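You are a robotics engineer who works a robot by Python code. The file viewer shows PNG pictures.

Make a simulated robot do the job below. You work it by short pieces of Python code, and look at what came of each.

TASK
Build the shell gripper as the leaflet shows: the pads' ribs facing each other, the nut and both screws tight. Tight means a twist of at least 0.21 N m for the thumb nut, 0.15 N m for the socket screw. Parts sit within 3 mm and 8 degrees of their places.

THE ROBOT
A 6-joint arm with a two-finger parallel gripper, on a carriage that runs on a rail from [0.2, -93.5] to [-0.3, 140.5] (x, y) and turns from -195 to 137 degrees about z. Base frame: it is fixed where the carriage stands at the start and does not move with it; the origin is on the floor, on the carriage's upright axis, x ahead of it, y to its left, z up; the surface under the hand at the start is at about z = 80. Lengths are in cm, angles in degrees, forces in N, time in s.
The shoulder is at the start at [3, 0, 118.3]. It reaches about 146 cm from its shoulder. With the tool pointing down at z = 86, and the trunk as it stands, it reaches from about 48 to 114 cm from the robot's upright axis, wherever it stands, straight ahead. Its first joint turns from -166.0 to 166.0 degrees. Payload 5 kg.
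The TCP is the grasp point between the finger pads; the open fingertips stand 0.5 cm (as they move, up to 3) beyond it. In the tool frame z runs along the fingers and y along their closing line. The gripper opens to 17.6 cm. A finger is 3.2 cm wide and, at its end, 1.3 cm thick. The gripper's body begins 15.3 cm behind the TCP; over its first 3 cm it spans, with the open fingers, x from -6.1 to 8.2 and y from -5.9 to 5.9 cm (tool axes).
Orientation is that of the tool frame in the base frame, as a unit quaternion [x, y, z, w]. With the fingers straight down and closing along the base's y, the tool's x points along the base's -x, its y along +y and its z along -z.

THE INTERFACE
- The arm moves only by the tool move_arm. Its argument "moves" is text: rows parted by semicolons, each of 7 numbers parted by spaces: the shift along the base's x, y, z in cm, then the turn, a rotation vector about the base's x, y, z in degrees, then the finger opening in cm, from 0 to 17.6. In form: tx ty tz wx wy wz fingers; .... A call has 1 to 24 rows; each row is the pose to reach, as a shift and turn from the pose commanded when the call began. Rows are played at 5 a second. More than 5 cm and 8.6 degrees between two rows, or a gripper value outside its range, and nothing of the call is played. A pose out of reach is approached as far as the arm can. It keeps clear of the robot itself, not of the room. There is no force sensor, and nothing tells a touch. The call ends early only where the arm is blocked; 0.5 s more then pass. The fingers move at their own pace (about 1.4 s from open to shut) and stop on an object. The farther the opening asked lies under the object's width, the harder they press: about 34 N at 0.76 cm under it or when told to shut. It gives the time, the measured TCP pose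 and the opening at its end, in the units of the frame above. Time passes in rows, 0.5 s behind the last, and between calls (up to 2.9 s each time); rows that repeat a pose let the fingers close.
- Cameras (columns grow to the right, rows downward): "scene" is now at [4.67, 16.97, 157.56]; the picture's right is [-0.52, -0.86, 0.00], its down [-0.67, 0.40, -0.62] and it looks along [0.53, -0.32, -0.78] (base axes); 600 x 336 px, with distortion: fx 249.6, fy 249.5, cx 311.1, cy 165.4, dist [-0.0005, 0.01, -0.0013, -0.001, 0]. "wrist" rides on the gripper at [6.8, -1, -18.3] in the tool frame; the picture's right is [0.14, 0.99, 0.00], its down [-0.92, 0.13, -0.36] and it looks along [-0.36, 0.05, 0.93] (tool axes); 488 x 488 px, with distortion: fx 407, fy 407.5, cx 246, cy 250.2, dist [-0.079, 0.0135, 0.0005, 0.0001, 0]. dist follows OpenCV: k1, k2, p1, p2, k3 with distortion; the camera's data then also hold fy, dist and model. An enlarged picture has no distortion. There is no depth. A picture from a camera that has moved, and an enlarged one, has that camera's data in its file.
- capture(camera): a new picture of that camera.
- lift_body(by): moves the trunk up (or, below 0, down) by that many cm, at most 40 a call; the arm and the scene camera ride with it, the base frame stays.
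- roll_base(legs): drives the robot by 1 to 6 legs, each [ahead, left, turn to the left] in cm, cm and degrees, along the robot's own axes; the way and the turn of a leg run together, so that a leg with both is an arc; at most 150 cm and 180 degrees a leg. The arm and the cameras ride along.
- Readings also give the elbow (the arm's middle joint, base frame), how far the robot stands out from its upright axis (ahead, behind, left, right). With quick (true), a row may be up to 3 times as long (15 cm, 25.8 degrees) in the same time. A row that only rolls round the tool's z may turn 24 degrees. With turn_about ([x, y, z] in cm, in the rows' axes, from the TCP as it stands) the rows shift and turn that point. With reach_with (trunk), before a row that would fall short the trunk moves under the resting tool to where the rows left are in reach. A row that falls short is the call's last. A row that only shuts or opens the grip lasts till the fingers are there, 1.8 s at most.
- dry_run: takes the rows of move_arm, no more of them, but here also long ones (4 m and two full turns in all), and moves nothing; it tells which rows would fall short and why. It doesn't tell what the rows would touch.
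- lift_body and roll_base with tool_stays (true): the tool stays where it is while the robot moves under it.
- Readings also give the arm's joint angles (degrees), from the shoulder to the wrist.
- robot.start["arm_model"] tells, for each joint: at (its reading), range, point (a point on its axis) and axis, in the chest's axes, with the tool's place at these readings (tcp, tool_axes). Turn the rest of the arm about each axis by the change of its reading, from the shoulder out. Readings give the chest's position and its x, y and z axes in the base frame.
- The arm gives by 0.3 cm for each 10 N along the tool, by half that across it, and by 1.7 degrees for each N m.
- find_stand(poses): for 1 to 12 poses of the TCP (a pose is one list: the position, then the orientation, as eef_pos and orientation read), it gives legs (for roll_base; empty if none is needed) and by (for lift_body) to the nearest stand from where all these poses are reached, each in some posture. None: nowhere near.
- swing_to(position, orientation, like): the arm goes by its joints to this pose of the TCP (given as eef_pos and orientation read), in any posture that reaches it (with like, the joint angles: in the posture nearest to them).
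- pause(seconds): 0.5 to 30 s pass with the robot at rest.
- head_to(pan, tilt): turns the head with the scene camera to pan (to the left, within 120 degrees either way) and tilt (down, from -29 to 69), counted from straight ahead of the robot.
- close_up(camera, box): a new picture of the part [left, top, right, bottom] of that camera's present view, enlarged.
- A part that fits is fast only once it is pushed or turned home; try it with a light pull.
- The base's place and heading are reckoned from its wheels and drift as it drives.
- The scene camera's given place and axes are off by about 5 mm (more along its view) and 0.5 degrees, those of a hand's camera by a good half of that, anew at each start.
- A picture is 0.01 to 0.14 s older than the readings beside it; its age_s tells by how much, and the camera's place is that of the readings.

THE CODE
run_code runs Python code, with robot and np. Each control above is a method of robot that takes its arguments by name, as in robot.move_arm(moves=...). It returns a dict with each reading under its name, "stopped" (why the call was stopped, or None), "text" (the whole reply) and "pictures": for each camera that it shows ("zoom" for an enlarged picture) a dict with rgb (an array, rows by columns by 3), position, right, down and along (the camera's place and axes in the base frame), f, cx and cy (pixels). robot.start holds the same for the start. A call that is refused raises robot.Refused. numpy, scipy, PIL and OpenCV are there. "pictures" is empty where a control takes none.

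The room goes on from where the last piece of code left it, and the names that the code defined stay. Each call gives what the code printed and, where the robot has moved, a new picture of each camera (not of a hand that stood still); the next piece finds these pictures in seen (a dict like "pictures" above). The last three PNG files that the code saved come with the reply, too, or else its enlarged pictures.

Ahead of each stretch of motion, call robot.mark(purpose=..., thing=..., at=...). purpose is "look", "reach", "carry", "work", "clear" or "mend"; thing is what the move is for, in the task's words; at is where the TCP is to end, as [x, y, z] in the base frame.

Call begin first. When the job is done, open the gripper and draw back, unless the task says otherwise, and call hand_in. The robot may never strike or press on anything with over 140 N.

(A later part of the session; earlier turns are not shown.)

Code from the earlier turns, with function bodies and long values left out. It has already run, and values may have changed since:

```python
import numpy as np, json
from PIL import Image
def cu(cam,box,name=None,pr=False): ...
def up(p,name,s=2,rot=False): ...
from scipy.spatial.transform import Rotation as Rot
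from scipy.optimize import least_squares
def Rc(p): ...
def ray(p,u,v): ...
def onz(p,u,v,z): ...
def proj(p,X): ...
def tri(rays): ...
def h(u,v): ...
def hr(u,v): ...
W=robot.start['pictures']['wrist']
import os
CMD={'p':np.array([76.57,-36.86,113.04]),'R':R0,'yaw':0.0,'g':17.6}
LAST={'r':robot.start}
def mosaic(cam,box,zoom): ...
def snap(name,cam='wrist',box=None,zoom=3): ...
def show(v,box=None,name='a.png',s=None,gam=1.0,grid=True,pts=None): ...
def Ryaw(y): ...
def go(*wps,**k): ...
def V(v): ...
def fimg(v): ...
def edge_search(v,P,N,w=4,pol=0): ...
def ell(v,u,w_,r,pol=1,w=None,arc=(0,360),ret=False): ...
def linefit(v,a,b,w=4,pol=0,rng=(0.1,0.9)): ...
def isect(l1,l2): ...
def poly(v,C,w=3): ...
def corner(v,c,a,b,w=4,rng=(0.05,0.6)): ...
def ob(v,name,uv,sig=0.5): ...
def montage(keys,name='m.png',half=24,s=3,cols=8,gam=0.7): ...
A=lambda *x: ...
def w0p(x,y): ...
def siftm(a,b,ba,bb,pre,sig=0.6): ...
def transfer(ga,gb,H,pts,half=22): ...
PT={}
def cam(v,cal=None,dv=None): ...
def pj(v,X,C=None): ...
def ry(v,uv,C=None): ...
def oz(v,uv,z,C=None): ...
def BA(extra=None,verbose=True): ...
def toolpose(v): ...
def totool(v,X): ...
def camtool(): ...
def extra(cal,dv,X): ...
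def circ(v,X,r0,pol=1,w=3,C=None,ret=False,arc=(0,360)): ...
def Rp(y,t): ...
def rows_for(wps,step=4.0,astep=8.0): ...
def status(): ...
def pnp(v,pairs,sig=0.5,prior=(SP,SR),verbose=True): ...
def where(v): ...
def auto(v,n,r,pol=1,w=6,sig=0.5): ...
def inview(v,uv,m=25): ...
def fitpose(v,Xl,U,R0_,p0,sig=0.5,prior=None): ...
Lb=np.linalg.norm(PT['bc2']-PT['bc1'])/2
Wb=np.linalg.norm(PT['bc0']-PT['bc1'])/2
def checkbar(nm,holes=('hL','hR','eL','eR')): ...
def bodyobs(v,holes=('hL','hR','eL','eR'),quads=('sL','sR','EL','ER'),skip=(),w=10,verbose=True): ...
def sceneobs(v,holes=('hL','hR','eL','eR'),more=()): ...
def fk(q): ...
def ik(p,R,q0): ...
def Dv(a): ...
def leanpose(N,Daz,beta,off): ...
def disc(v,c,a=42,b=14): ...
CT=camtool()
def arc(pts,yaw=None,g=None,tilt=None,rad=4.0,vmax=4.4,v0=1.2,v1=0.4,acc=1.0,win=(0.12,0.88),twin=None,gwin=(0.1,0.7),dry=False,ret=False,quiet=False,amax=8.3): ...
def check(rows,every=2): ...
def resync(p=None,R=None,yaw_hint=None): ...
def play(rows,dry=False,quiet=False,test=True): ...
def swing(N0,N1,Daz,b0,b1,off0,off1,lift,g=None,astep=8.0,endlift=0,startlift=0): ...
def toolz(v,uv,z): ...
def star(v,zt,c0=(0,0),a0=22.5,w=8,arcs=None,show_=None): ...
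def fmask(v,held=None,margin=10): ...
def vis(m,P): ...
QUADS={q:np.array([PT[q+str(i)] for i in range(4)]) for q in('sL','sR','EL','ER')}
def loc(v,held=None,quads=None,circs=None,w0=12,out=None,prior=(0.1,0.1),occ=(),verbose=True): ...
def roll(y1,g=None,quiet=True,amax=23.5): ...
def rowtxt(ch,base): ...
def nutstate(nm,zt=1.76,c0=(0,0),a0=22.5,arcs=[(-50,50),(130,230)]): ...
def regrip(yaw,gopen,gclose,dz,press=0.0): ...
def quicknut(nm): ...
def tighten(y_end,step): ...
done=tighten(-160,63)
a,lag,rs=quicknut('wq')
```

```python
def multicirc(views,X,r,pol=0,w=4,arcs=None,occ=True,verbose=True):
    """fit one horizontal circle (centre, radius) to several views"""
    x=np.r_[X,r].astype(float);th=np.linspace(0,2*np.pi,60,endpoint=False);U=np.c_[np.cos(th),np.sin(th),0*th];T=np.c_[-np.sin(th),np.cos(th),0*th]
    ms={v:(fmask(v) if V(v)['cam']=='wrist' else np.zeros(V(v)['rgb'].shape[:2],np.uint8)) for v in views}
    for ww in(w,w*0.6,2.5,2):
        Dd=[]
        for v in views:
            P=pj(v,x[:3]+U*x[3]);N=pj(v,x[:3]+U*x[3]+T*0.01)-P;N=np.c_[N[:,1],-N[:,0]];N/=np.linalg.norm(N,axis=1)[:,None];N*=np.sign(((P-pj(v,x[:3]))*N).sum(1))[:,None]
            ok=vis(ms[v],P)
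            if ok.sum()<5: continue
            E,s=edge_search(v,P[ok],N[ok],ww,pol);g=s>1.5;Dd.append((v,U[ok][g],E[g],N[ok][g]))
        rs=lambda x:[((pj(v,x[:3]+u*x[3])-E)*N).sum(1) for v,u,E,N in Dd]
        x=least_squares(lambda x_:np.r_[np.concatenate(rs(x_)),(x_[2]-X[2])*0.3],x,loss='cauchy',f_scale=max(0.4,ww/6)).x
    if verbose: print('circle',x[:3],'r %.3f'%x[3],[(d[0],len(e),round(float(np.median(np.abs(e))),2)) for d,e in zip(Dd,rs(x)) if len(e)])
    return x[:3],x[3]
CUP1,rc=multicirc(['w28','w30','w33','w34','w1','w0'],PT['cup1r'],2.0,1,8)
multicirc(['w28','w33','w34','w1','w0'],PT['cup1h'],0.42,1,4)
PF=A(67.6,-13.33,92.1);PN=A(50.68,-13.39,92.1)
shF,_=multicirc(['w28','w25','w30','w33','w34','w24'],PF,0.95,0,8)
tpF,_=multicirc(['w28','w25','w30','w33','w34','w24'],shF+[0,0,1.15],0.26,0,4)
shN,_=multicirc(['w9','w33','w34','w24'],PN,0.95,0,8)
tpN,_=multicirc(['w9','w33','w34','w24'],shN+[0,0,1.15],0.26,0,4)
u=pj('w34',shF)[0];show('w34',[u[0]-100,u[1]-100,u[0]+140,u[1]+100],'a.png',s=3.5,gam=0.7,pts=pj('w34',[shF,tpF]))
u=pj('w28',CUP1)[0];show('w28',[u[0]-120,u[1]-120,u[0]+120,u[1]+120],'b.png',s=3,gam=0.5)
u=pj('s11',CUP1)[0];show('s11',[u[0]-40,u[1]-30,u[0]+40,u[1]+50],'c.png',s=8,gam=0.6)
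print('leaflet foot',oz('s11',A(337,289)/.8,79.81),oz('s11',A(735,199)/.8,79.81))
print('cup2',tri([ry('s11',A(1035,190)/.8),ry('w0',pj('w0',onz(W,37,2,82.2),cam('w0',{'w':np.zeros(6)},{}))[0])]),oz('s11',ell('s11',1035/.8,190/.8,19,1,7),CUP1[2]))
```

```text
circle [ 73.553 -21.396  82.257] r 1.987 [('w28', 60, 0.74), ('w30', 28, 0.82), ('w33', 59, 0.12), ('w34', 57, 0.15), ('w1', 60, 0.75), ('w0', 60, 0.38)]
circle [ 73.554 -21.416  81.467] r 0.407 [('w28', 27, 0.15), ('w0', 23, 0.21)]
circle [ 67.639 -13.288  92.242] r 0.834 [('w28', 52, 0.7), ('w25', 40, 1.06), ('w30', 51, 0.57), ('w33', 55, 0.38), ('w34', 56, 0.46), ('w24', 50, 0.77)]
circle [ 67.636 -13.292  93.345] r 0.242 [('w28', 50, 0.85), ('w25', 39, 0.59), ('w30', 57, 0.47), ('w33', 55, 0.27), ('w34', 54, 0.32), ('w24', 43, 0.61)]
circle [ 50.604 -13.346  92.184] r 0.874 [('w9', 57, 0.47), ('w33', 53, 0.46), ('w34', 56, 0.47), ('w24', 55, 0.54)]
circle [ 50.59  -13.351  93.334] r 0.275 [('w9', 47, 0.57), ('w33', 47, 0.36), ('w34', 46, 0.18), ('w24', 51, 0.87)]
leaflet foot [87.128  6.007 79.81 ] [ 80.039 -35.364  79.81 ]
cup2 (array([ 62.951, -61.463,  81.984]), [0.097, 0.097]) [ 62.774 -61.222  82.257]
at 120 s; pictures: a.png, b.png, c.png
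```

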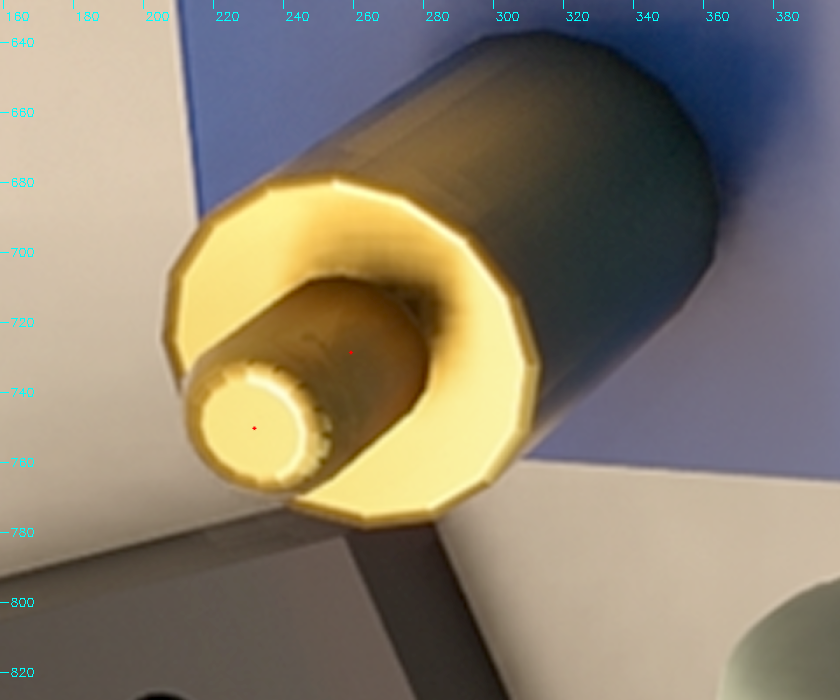

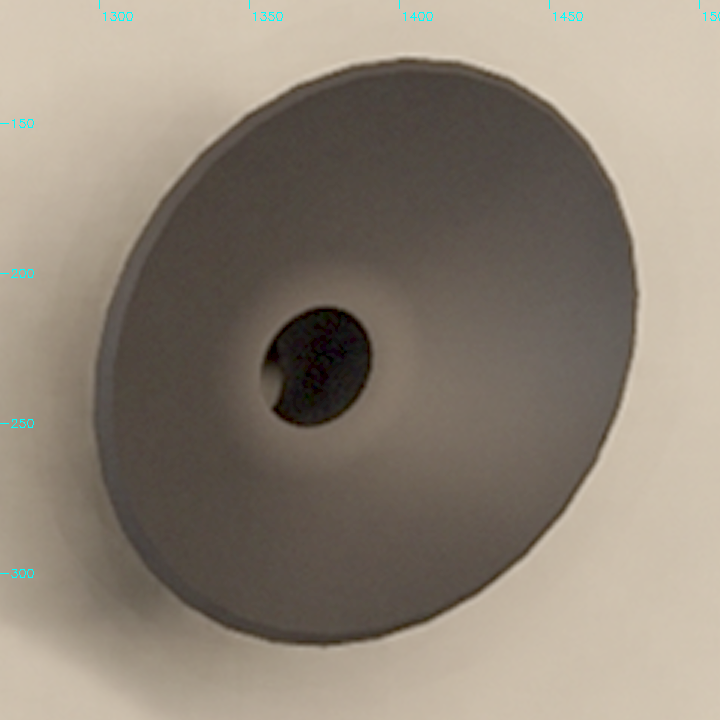

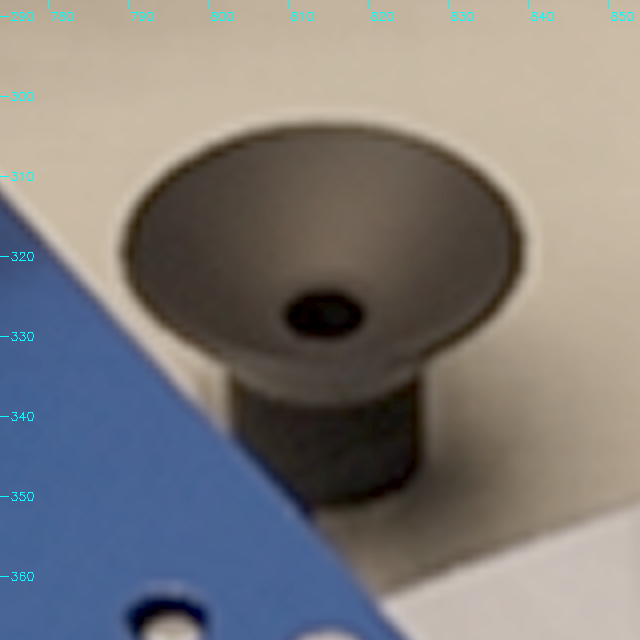

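```python
cb=(tpF+tpN)/2;ub=(tpF-tpN);ub[2]=0;ub/=np.linalg.norm(ub);vb=np.cross([0,0,1],ub)
QUADS['bar']=np.array([[*(cb+a*Lb*ub+b*Wb*vb)[:2],89.52] for a,b in((-1,-1),(-1,1),(1,1),(1,-1))])
robot.mark(purpose='clear',thing='thumb nut',at=[59.1,-13.3,97])
go(dict(g=3.2),dict(g=4.0),quiet=True)
robot.mark(purpose='reach',thing='suction cup',at=[73.55,-21.4,84.25])
arc([[59.13,-13.27,99],[73.45,-21.35,98.5],[73.45,-21.35,86.7]],yaw=0,g=5.4,rad=4,win=(0.12,0.8),gwin=(0.2,0.7))
snap('w35',box=[80,0,408,328]);p,R=where('w35')
X,r=circ('w35',CUP1,rc,1,12);print(X,r,'tool',totool('w35',X),'dz',(rc/r-1)*np.linalg.norm(X-cam('w35')[0]))
show('w35',None,'a.png',gam=0.7,s=0.7)
```

```text
t 125.2 cmd [ 73.45 -21.35  86.7 ] yaw 0.00 g 5.40 tilt [0. 0.] | meas-cmd [-0.11 -0.06  0.05] rot [-0.344 -0.229  0.229] gap 5.33 j [16.6, 34.7, 0.0, 107.0, -0.4, 38.0, -16.6]
tool [ 73.372 -21.47   86.736] -cmd [-0.078 -0.12   0.036] rot-cmd [-0.323 -0.263  0.111]
[ 73.464 -21.471  82.257] 1.9826145778006323 tool [-0.072  0.023  4.479] dz 0.058618157762750624
at 125 s; pictures: scene, wrist, a.png
```

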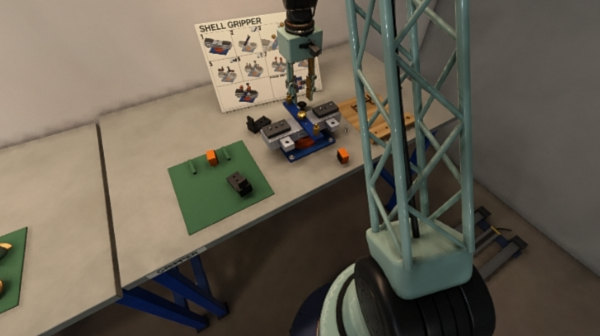

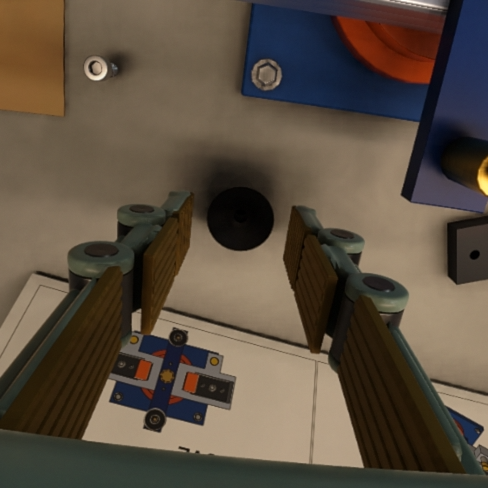

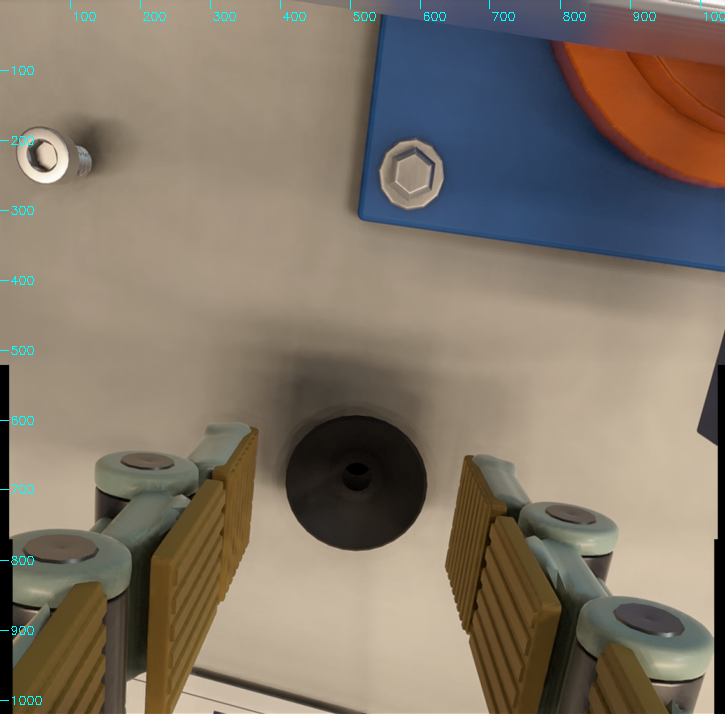

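```python
def tcirc(v,c,r,pol=1,w=6,arcs=((-60,60),(120,240)),pts=False):
    """circle normal to the tool axis, of known radius: centre in the tool frame"""
    th=np.concatenate([np.radians(np.linspace(a,b,30)) for a,b in arcs]);U=np.c_[np.cos(th),np.sin(th),0*th];T=np.c_[-np.sin(th),np.cos(th),0*th];x=np.array(c,float)
    for ww in(w,w/2,2.5):
        P=pj(v,x+U*r,CT);N=pj(v,x+U*r+T*0.01,CT)-P;N=np.c_[N[:,1],-N[:,0]];N/=np.linalg.norm(N,axis=1)[:,None];N*=np.sign(((P-pj(v,x,CT))*N).sum(1))[:,None]
        E,s=edge_search(v,P,N,ww,pol);g=s>max(0.6,0.1*np.percentile(s,80))
        f=least_squares(lambda x_:((pj(v,x_+U[g]*r,CT)-E[g])*N[g]).sum(1),x,loss='cauchy',f_scale=max(0.4,ww/6));x=f.x
    return (x,np.median(np.abs(f.fun)),E[g]) if pts else (x,np.median(np.abs(f.fun)))
ZB=[192,178,289.6,275.6]
go(dict(d=[0.07,0.02,-0.8]),dict(d=[0,0,-1.7],step=0.65))
snap('w36a',box=ZB,zoom=5);c0,e=tcirc('w36a',(0,0,2.0),rc,1,15);print('open',c0,e)
go(dict(d=CMD['R'].apply([0,c0[1],0]),g=4.3),dict(g=3.1))
snap('w36',box=ZB,zoom=5);c1,e,E=tcirc('w36',c0*[1,0,1],rc,1,8,pts=True);print('shut',c1,e)
show('w36',None,'a.png',gam=0.5,s=1.6,pts=E)
```

```text
t 126.3 cmd [ 73.52 -21.33  84.2 ] yaw 0.00 g 5.40 tilt [0. 0.] | meas-cmd [-0.19 -0.17  0.02] rot [-0.344 -0.229  0.229] gap 5.33 j [16.6, 36.4, 0.0, 107.7, -0.5, 35.6, -16.6]
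open [-0.115  0.061  1.941] 0.26099517342266315
t 127.6 cmd [ 73.52  -21.269  84.2  ] yaw 0.00 g 3.10 tilt [0. 0.] | meas-cmd [-0.22  -0.231  0.15 ] rot [-0.344 -0.229  0.229] gap 3.86 j [16.6, 36.4, 0.0, 107.8, -0.5, 35.5, -16.6]
shut [-0.162 -0.006  1.951] 0.30102898928196997
at 128 s; pictures: scene, wrist, a.png
```

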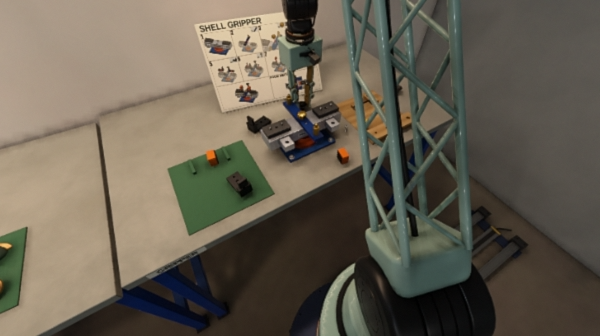

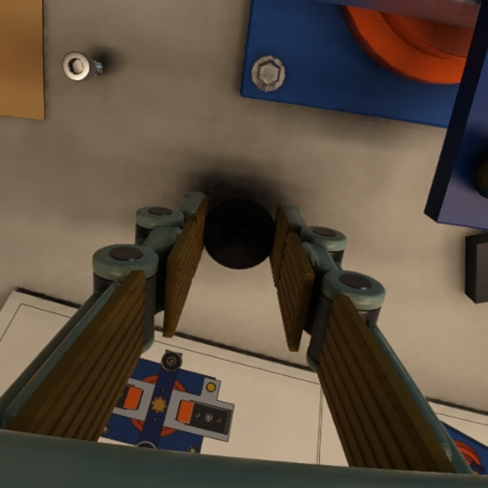

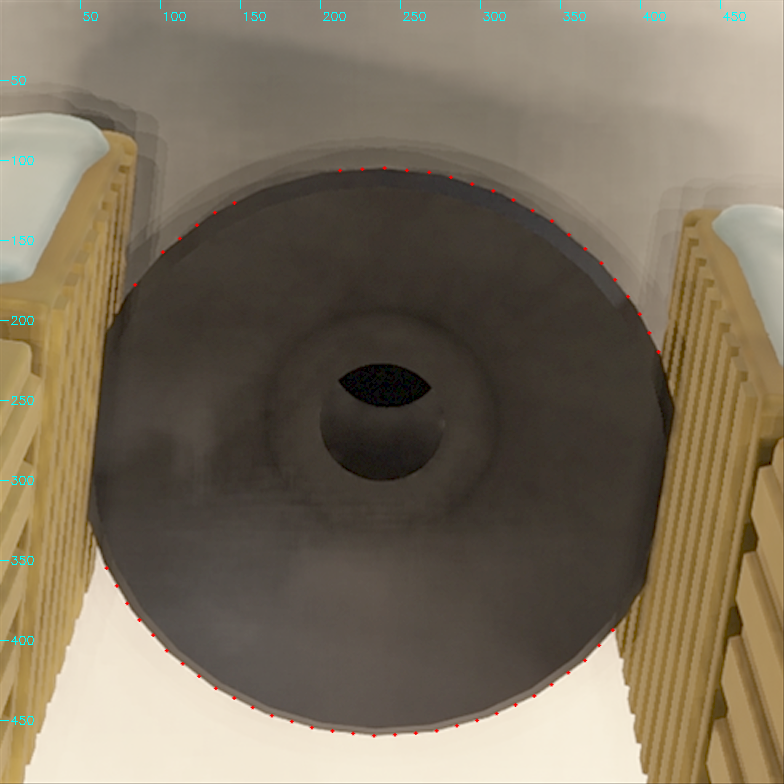

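```python
h0,e=tcirc('w36',c1+[0,0,0.8],0.41,0,5,arcs=((0,180),(180,360)));print(h0,e)
robot.mark(purpose='carry',thing='suction cup',at=[67.64,-13.29,96.6])
arc([[73.52,-21.27,100.5],[67.8,-13.2,100.5],[67.8,-13.2,98.4]],rad=4)
CUPH=[((-2.2,2.2),(-2,2),(1.8,2.2)),((-1.2,1.0),(-1,1),(2,4.4))]
def cupstate(nm,post,quads=None,circs=None):
    snap(nm);p,R=loc(nm,CUPH,quads=quads,circs=circs,out='b.png')
    snap(nm+'z',box=ZB,zoom=5);c,e,E=tcirc(nm+'z',c1,rc,1,8,pts=True)
    try:
        hh,e2=tcirc(nm+'z',c+(h0-c1),0.41,0,4,arcs=((0,180),(180,360)));hh=toolz(nm+'z',pj(nm+'z',hh,CT)[0],c[2]+0.8);h00=toolz(nm+'z',pj(nm+'z',h0,CT)[0],c1[2]+0.8)
        tl=((hh-c)-(h00-c1))[:2]/0.8
    except Exception: tl=np.zeros(2);e2=9
    b=p+R@(c+A(0,0,2.45));print('rim in tool',c,'res %.2f'%e,'tilt',np.degrees(tl),'%.2f'%e2,'bottom-post tip',b-post)
    show(nm+'z',None,'a.png',gam=0.5,s=1.2,pts=E);return p,R,b
p,R,b=cupstate('w37',tpF)
```

```text
[ 0.136 -0.024  1.867] 0.10525966181023183
t 130.2 cmd [ 67.8 -13.2  98.4] yaw 0.00 g 3.10 tilt [0. 0.] | meas-cmd [-0.13 -0.05 -0.02] rot [-0.344 -0.229  0.229] gap 3.86 j [11.2, 22.8, 0.0, 111.9, -0.5, 45.1, -11.2]
loc w37 [-0.002  0.012  0.043 -0.09   0.019 -0.04 ] n 269 med 0.22 in 0.87
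tool [ 67.762 -13.208  98.349] -cmd [-0.038 -0.008 -0.051] rot-cmd [-0.355 -0.34   0.198]
rim in tool [-0.166 -0.007  1.958] res 0.30 tilt [0.25  0.051] 0.08 bottom-post tip [0.319 0.049 0.597]
at 130 s; pictures: scene, wrist, b.png, a.png
```

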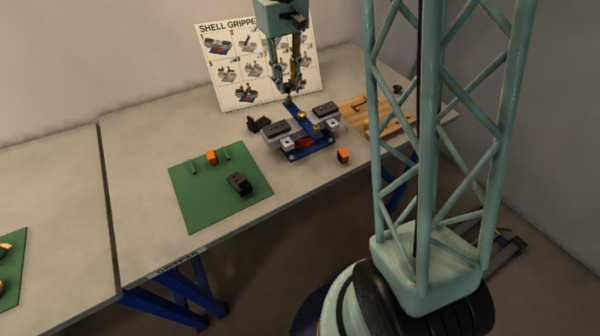

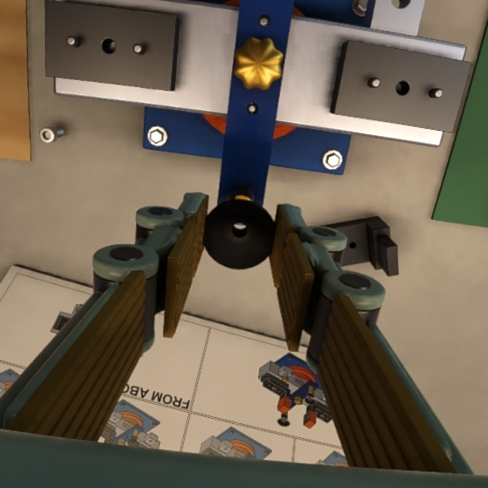

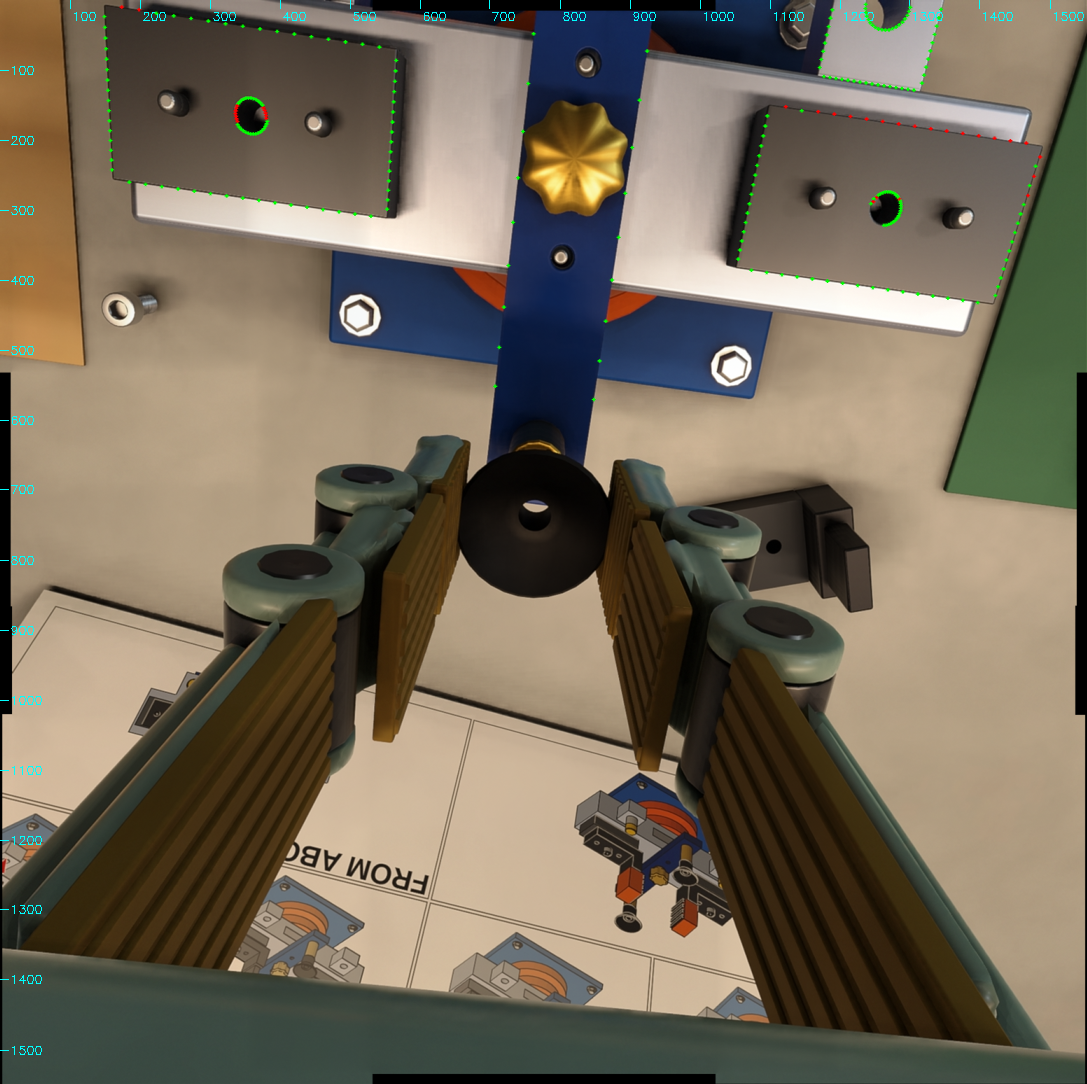

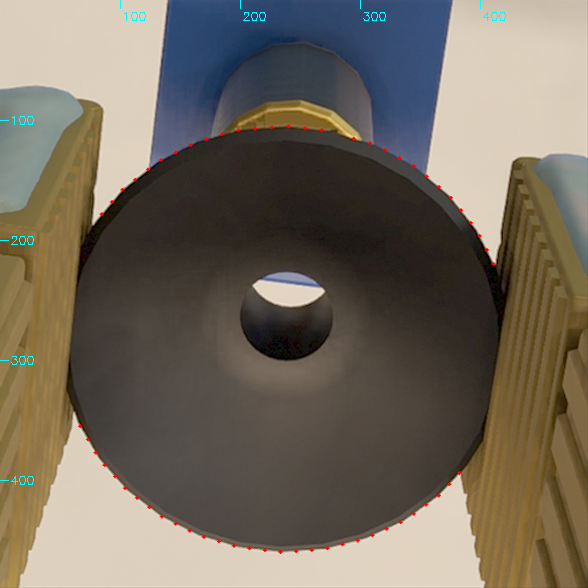

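```python
def align(state,target,names,hz=0.17,tol=0.05,first=None):
    b=first
    for nm in names:
        d=target-b
        if np.hypot(*d[:2])<tol and nm!=names[0]: break
        go(dict(d=[d[0],d[1],min(0,d[2]+hz)]),quiet=True)
        p,R,b=state(nm)
    return b
b=align(lambda nm:cupstate(nm,tpF),tpF,['w38','w39'],hz=0.2,first=b)
```

```text
loc w38 [ 0.082  0.046 -0.1   -0.105  0.025  0.025] n 287 med 0.22 in 0.93
tool [ 67.352 -13.298  98.065] -cmd [-0.13  -0.049  0.062] rot-cmd [-0.297 -0.504  0.198]
rim in tool [-0.165 -0.007  1.956] res 0.29 tilt [0.13  0.034] 0.08 bottom-post tip [-0.081 -0.036  0.315]
loc w39 [ 0.047 -0.057 -0.042 -0.083 -0.01  -0.038] n 271 med 0.21 in 0.92
tool [ 67.495 -13.245  97.943] -cmd [-0.067 -0.032  0.055] rot-cmd [-0.335 -0.416  0.203]
rim in tool [-0.165 -0.007  1.957] res 0.29 tilt [0.161 0.029] 0.09 bottom-post tip [0.056 0.014 0.192]
at 131 s; pictures: scene, wrist, b.png, a.png
```

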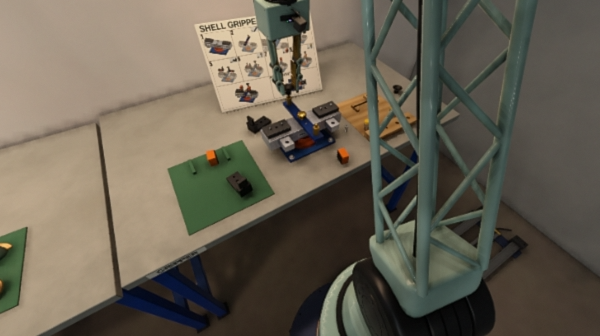

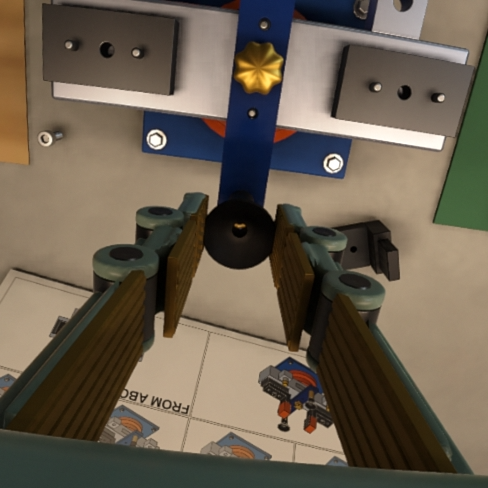

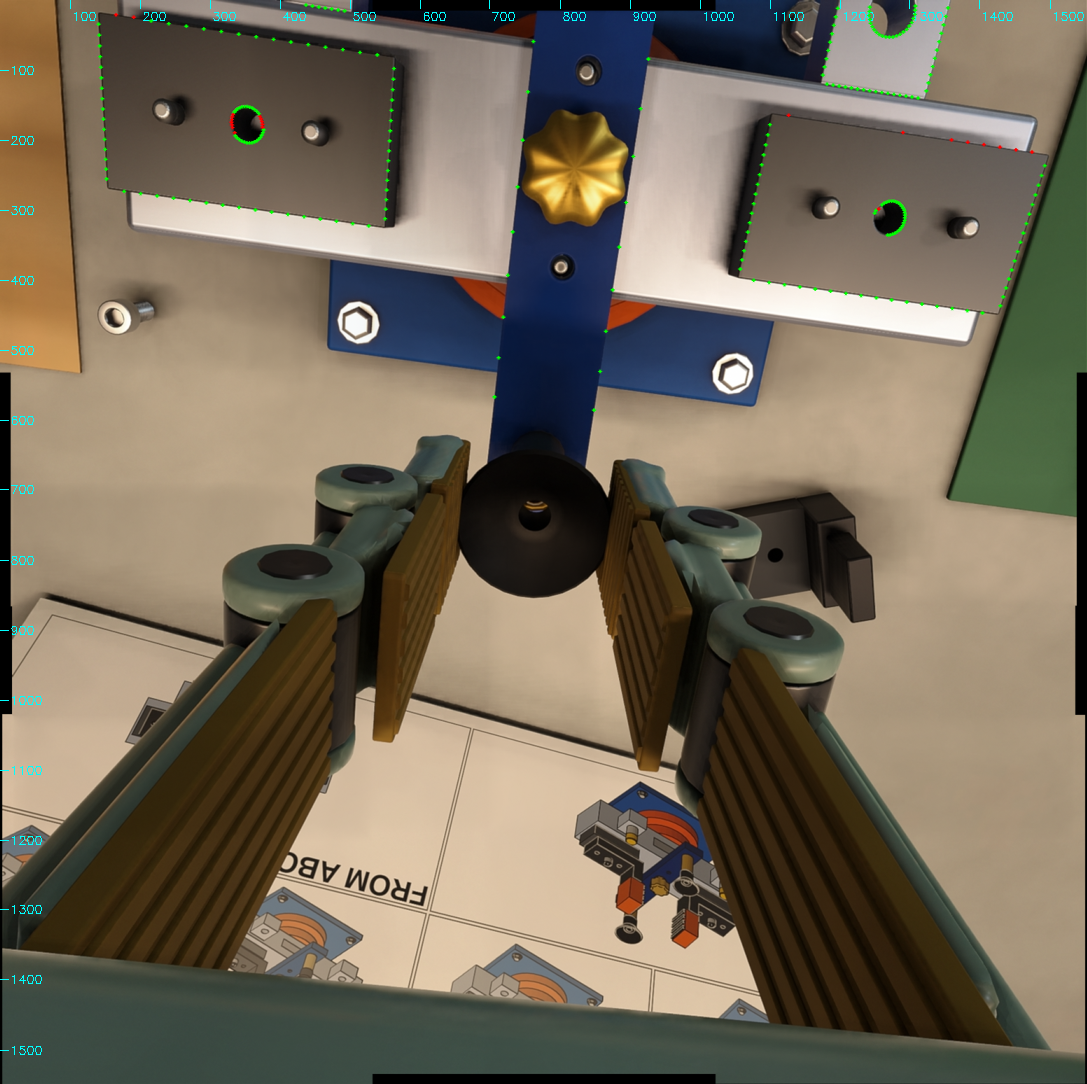

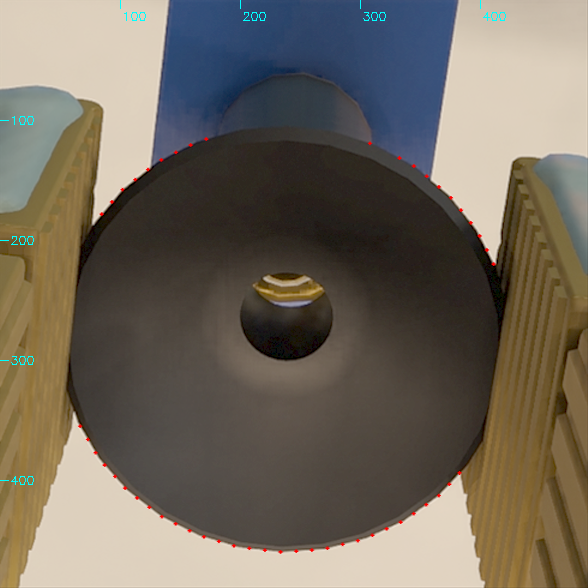

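```python
robot.mark(purpose='work',thing='suction cup',at=[67.5,-13.26,96.6])
go(dict(d=[-0.03,-0.01,-0.25]),dict(d=[0,0,-0.6],n=3))
p,R,b=cupstate('w40',tpF);os.remove('b.png')
```

```text
t 132.6 cmd [ 67.532 -13.223  97.038] yaw 0.00 g 3.10 tilt [0. 0.] | meas-cmd [-0.072  0.053 -0.158] rot [-0.458 -0.115  0.229] gap 3.86 j [11.3, 23.3, 0.0, 113.1, -0.5, 43.3, -11.3]
loc w40 [-0.027 -0.005 -0.04  -0.04  -0.057 -0.04 ] n 260 med 0.19 in 0.88
tool [ 67.432 -13.277  96.981] -cmd [-0.101 -0.053 -0.057] rot-cmd [-0.377 -0.346  0.189]
rim in tool [-0.163 -0.007  1.952] res 0.29 tilt [ 0.179 -0.058] 0.13 bottom-post tip [-0.014 -0.02  -0.764]
at 133 s; pictures: scene, wrist, a.png
```

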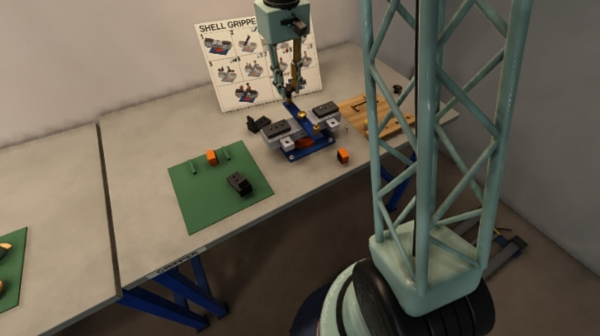

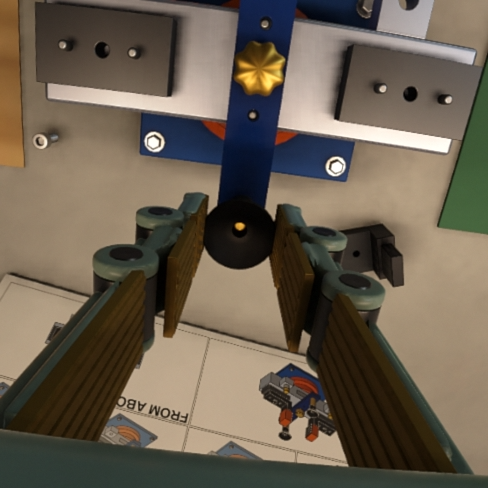

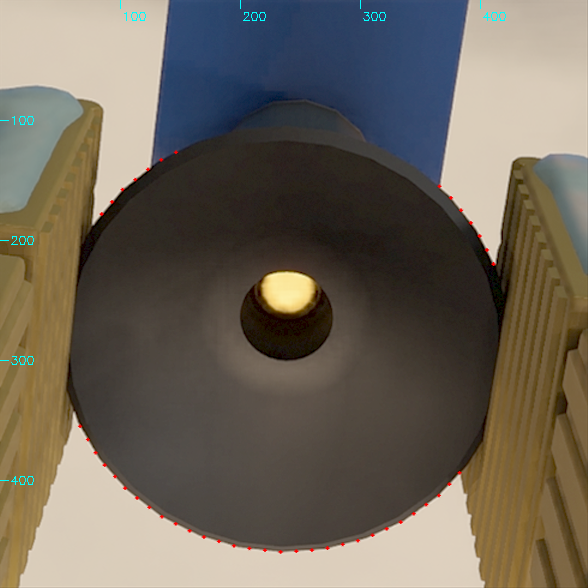

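```python
go(dict(d=[0,0,-0.9],n=3))
p,R,b=cupstate('w41',tpF);os.remove('b.png')
snap('s41','scene',[255,80,315,114],6);show('s41',name='c.png',gam=0.7)
```

```text
t 133.4 cmd [ 67.532 -13.223  96.138] yaw 0.00 g 3.10 tilt [0. 0.] | meas-cmd [-0.112 -0.097  0.432] rot [-0.573 -0.229  0.   ] gap 3.86 j [11.2, 23.7, 0.0, 113.1, -0.8, 43.0, -10.9]
loc w41 [-0.005 -0.038 -0.018 -0.018 -0.008 -0.074] n 262 med 0.18 in 0.88
tool [ 67.469 -13.269  96.688] -cmd [-0.063 -0.046  0.551] rot-cmd [-0.59  -0.291  0.16 ]
rim in tool [-0.164 -0.007  1.952] res 0.30 tilt [ 0.047 -0.12 ] 0.09 bottom-post tip [ 0.02  -0.029 -1.058]
at 133 s; pictures: scene, wrist, a.png, c.png
```

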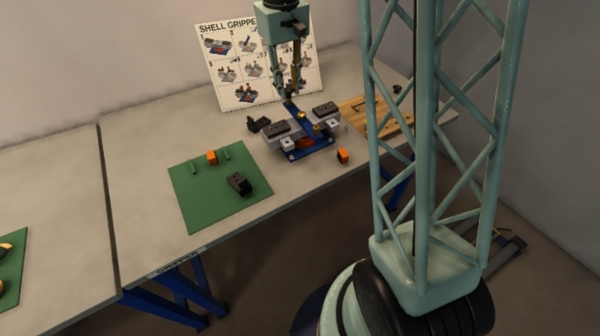

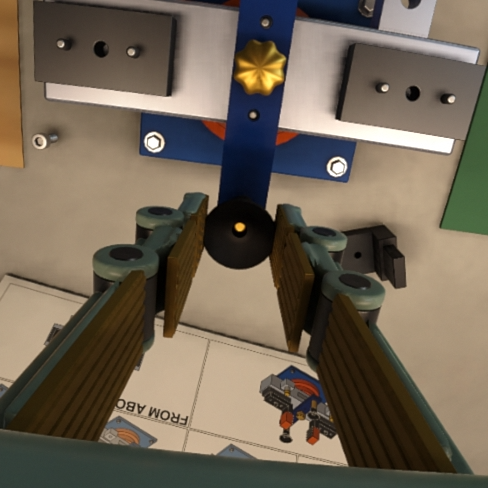

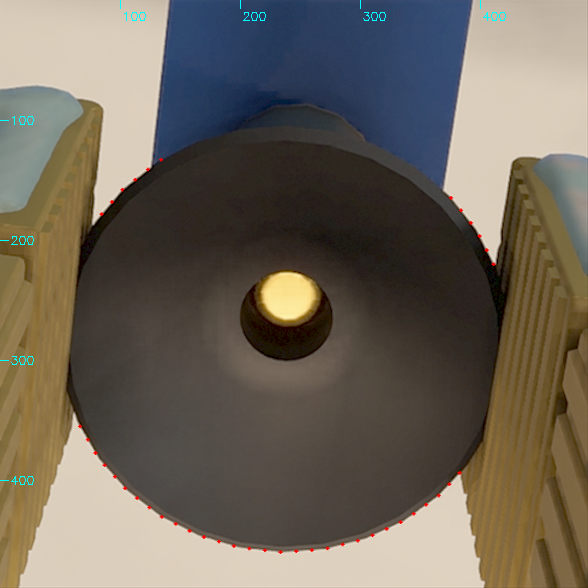

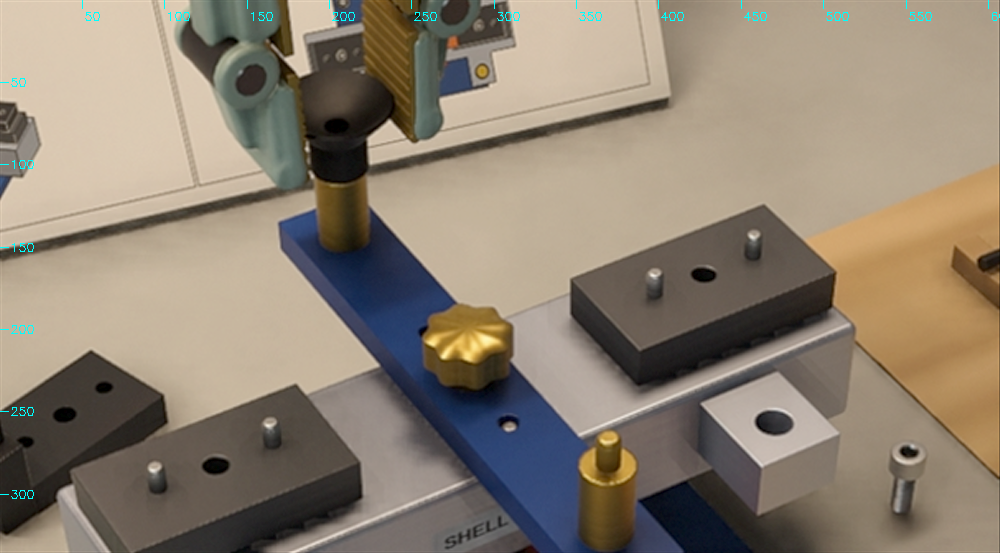

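```python
go(dict(d=[0,0,-0.35]))
p,R,b=cupstate('w42',tpF)
zfree=CMD['p'][2]+ (p[2]-CMD['p'][2]+0.05)
go(dict(p=[*CMD['p'][:2],zfree+0.25],n=2))
p,R,b=cupstate('w43',tpF);os.remove('b.png')
```

```text
t 133.9 cmd [ 67.532 -13.223  95.788] yaw 0.00 g 3.10 tilt [0. 0.] | meas-cmd [-0.122 -0.107  0.782] rot [-0.458 -0.344  0.229] gap 3.86 j [11.3, 23.6, 0.0, 113.2, -0.5, 42.8, -11.2]
loc w42 [ 0.072 -0.024  0.078 -0.047  0.043 -0.03 ] n 265 med 0.18 in 0.88
tool [ 67.461 -13.274  96.68 ] -cmd [-0.071 -0.051  0.892] rot-cmd [-0.464 -0.497  0.182]
rim in tool [-0.167 -0.007  1.961] res 0.26 tilt [ 0.183 -0.149] 0.11 bottom-post tip [ 0.031 -0.025 -1.074]
t 134.8 cmd [ 67.532 -13.223  96.98 ] yaw 0.00 g 3.10 tilt [0. 0.] | meas-cmd [-0.182 -0.147  0.05 ] rot [-0.344 -0.344  0.229] gap 3.86 j [11.3, 23.3, 0.0, 113.0, -0.5, 43.3, -11.4]
loc w43 [ 0.022  0.089 -0.048 -0.074  0.037 -0.103] n 260 med 0.21 in 0.87
tool [ 67.447 -13.271  97.005] -cmd [-0.085 -0.048  0.025] rot-cmd [-0.396 -0.372  0.199]
rim in tool [-0.167 -0.007  1.961] res 0.25 tilt [ 0.307 -0.13 ] 0.10 bottom-post tip [ 0.007 -0.016 -0.749]
at 135 s; pictures: scene, wrist, a.png
```

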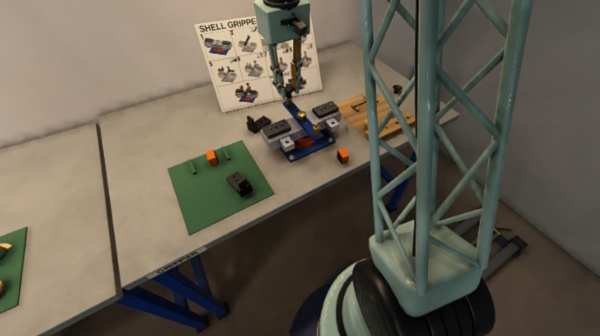

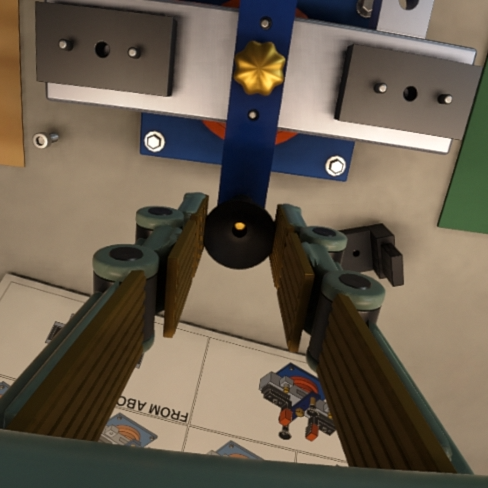

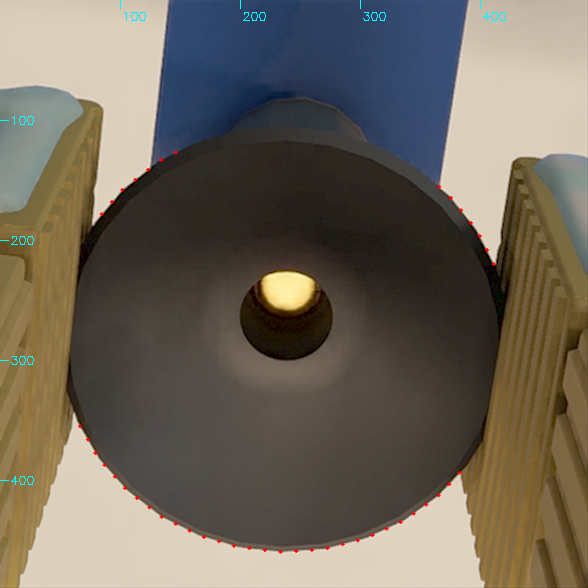

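```python
go(dict(p=[*CMD['p'][:2],96.62]))
p,R,b=cupstate('w44',tpF)
go(dict(p=[*CMD['p'][:2],95.9],n=2))
p,R,b=cupstate('w45',tpF)
snap('s45','scene',[255,80,315,114],6)
go(dict(p=[*CMD['p'][:2],96.8],n=2))
p,R,b=cupstate('w46',tpF);os.remove('b.png')
u=pj('s45',tpF)[0];show('s45',[u[0]-45,u[1]-40,u[0]+45,u[1]+70],name='c.png',gam=0.5,s=7,pts=pj('s45',[tpF+A(-0.85,0.42,-1.15),tpF+A(-0.85,0.42,-3.82)]))
```

```text
t 135.2 cmd [ 67.532 -13.223  96.62 ] yaw 0.00 g 3.10 tilt [0. 0.] | meas-cmd [ 0.028 -0.107  0.03 ] rot [-0.344  0.     0.115] gap 3.86 j [11.3, 23.6, 0.0, 113.0, -0.4, 43.2, -11.4]
loc w44 [-0.004 -0.096 -0.081 -0.051 -0.017 -0.031] n 256 med 0.22 in 0.90
tool [ 67.511 -13.298  96.662] -cmd [-0.021 -0.075  0.042] rot-cmd [-0.351 -0.225  0.204]
rim in tool [-0.167 -0.006  1.966] res 0.26 tilt [ 0.28  -0.162] 0.08 bottom-post tip [ 0.06  -0.039 -1.098]
t 135.8 cmd [ 67.532 -13.223  95.9  ] yaw 0.00 g 3.10 tilt [0. 0.] | meas-cmd [-0.002 -0.117  0.73 ] rot [-0.229 -0.458  0.229] gap 3.86 j [11.4, 23.6, 0.0, 113.3, -0.1, 42.6, -11.7]
loc w45 [-0.048 -0.058 -0.029 -0.044  0.027  0.011] n 262 med 0.21 in 0.90
tool [ 67.484 -13.316  96.658] -cmd [-0.049 -0.093  0.758] rot-cmd [-0.231 -0.639  0.202]
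rim in tool [-0.169 -0.005  1.966] res 0.25 tilt [ 0.292 -0.119] 0.09 bottom-post tip [ 0.066 -0.047 -1.1  ]
t 136.6 cmd [ 67.532 -13.223  96.8  ] yaw 0.00 g 3.10 tilt [0. 0.] | meas-cmd [-0.162 -0.137  0.   ] rot [-0.688 -0.458  0.   ] gap 3.86 j [11.2, 23.3, 0.0, 113.4, -0.5, 42.7, -11.2]
loc w46 [-0.142 -0.058 -0.058 -0.049 -0.062 -0.029] n 263 med 0.22 in 0.89
tool [ 67.414 -13.249  96.785] -cmd [-0.118 -0.025 -0.015] rot-cmd [-0.495 -0.571  0.166]
rim in tool [-0.166 -0.007  1.961] res 0.27 tilt [ 0.128 -0.182] 0.10 bottom-post tip [-0.011 -0.002 -0.969]
at 137 s; pictures: scene, wrist, a.png, c.png
```

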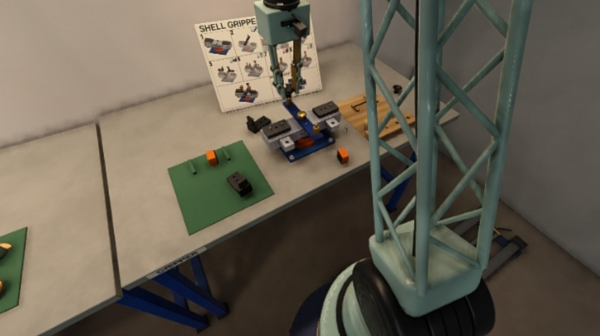

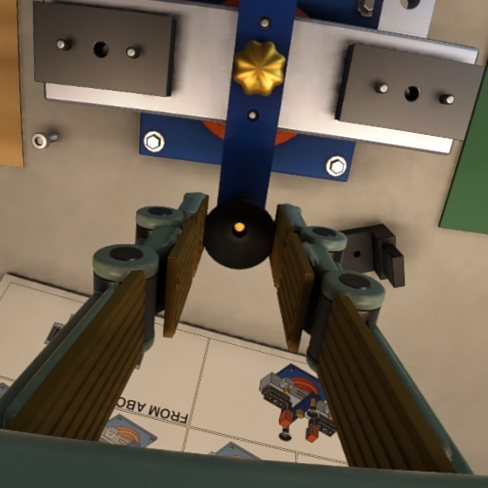

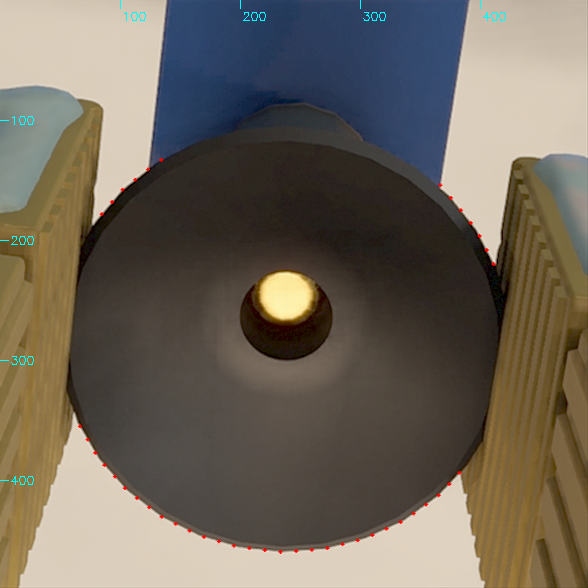

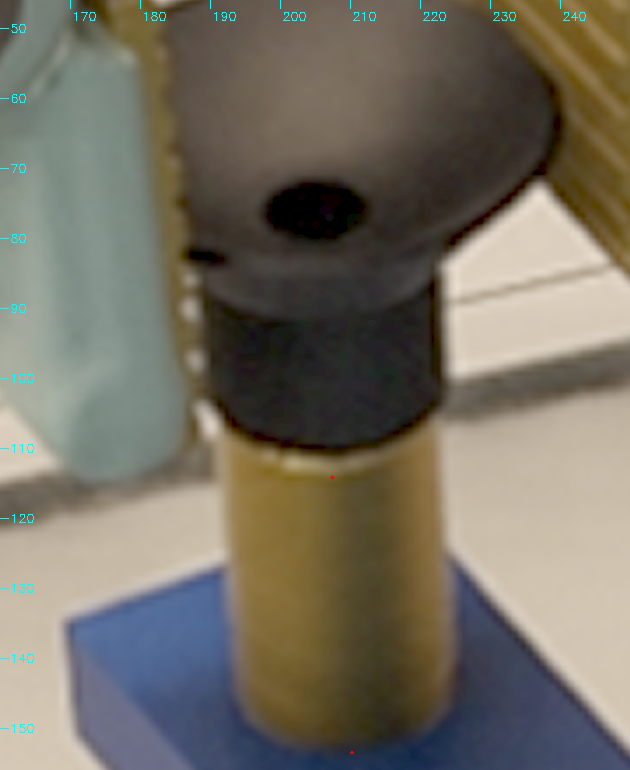

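```python
def crop(v,X,l,t,r,b,s=7,gam=0.6,pts=None):
    u=pj(v,X)[0];k=V(v)['f']/1497.6;return show(v,[u[0]-l*k,u[1]-t*k,u[0]+r*k,u[1]+b*k],None,s/k,gam,False,pts)
def side(ims,name):
    H_=min(i.shape[0] for i in ims);Image.fromarray(np.hstack([i[:H_] for i in ims])).save(name)
th=np.linspace(0,6.28,24);ring=lambda c,r:np.c_[c[0]+r*np.cos(th),c[1]+r*np.sin(th),0*th+c[2]]
for v in('s45','s28','s41'):
    try: sceneobs(v,holes=('hL','hR','eR'))
    except Exception as e: print(v,e)
side([crop(v,tpF,30,30,30,70,pts=pj(v,np.vstack([ring(A(*tpF[:2],92.2),0.9),ring(A(*tpF[:2],89.52),0.9)]))) for v in('s28','s45')]+[crop('s11',CUP1,45,30,45,70,pts=pj('s11',ring(A(*CUP1[:2],79.81),1.0)))],'a.png')
```

```text
pnp s45 [ 0.01   0.027 -0.007 -0.006  0.003  0.004] res [0.  0.1 0.1]
pnp s28 [ 0.005  0.029 -0.015 -0.006  0.002  0.005] res [0.1 0.2 0.2]
pnp s41 [ 0.007  0.03  -0.009 -0.007  0.002  0.004] res [0.1 0.1 0.1]
at 137 s; pictures: a.png
```

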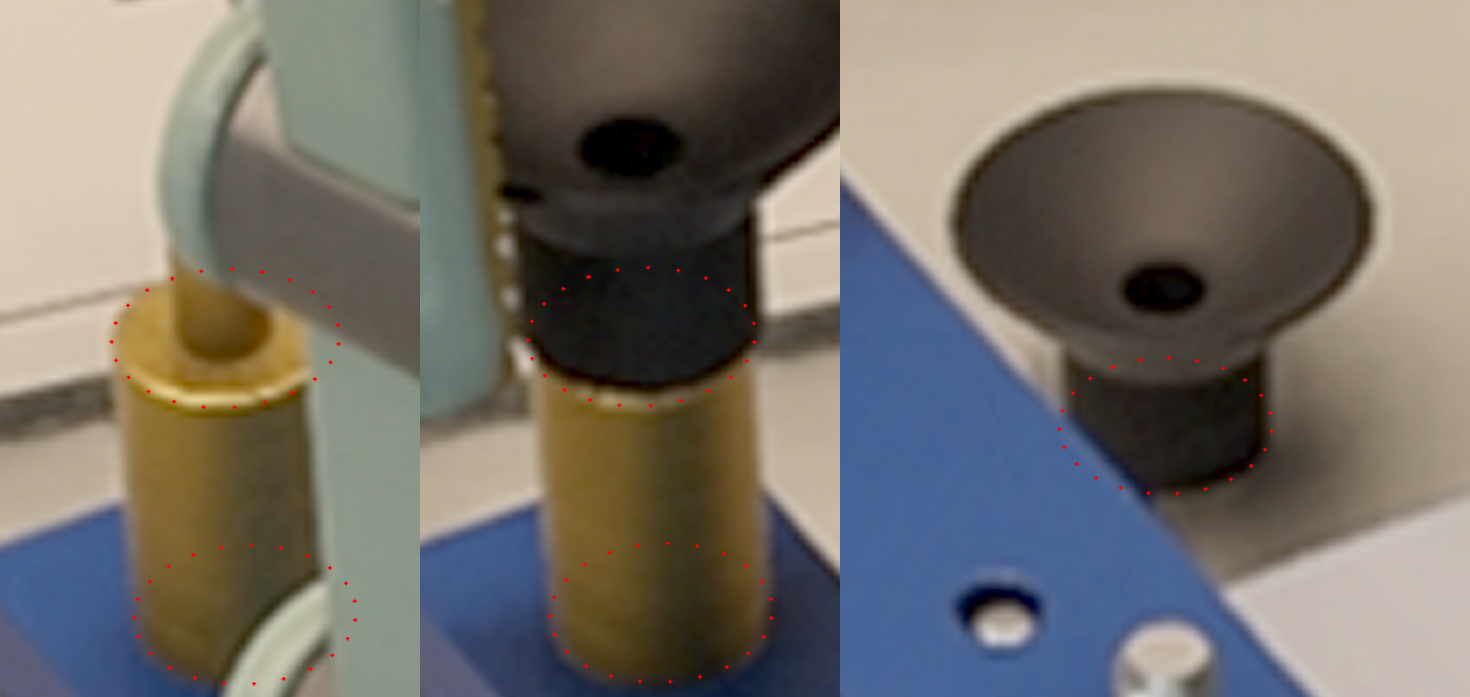

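```python
go(dict(p=[CMD['p'][0]+0.02,CMD['p'][1],96.3]),quiet=True)
robot.mark(purpose='clear',thing='suction cup',at=[67.55,-13.2,100])
go(dict(d=[0,0,0.15],g=4.1),dict(g=5.4),quiet=True)
robot.mark(purpose='reach',thing='suction cup',at=[62.85,-61.35,84.25])
arc([[67.55,-13.22,101],[62.8,-61.3,97],[62.8,-61.3,87.2]],rad=5,yaw=0)
snap('w47',box=[80,0,408,328]);p,R=where('w47')
X,r=circ('w47',A(62.85,-61.35,82.257),rc,1,25);print(X,r,'tool',totool('w47',X),'dz',(rc/r-1)*np.linalg.norm(X-cam('w47')[0]))
show('w47',None,'a.png',gam=0.7,s=0.6,pts=pj('w47',ring(X,r)))
snap('s47','scene',[255,80,315,114],6);sceneobs('s47',holes=('hL','hR','eR'))
side([crop('s47',tpF,45,45,45,70,pts=pj('s47',np.vstack([ring(A(*tpF[:2],92.2),0.9),ring(A(*tpF[:2],92.245+2.447),2.0)])))],'c.png')
```

```text
t 141.8 cmd [ 62.8 -61.3  87.2] yaw 0.00 g 5.40 tilt [0. 0.] | meas-cmd [-0.11  0.   -0.13] rot [-0.344 -0.229  0.229] gap 5.42 j [45.6, 42.4, 0.0, 89.2, 0.0, 48.0, -45.9]
tool [ 62.618 -61.209  87.176] -cmd [-0.182  0.091 -0.024] rot-cmd [-0.329 -0.261  0.299]
[ 62.714 -61.241  82.257] 1.9844853228209955 tool [-0.074 -0.005  4.919] dz 0.036542797668337096
pnp s47 [ 0.013  0.028 -0.011 -0.006  0.004  0.006] res [0.1 0.1 0.2]
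at 142 s; pictures: scene, wrist, a.png, c.png
```

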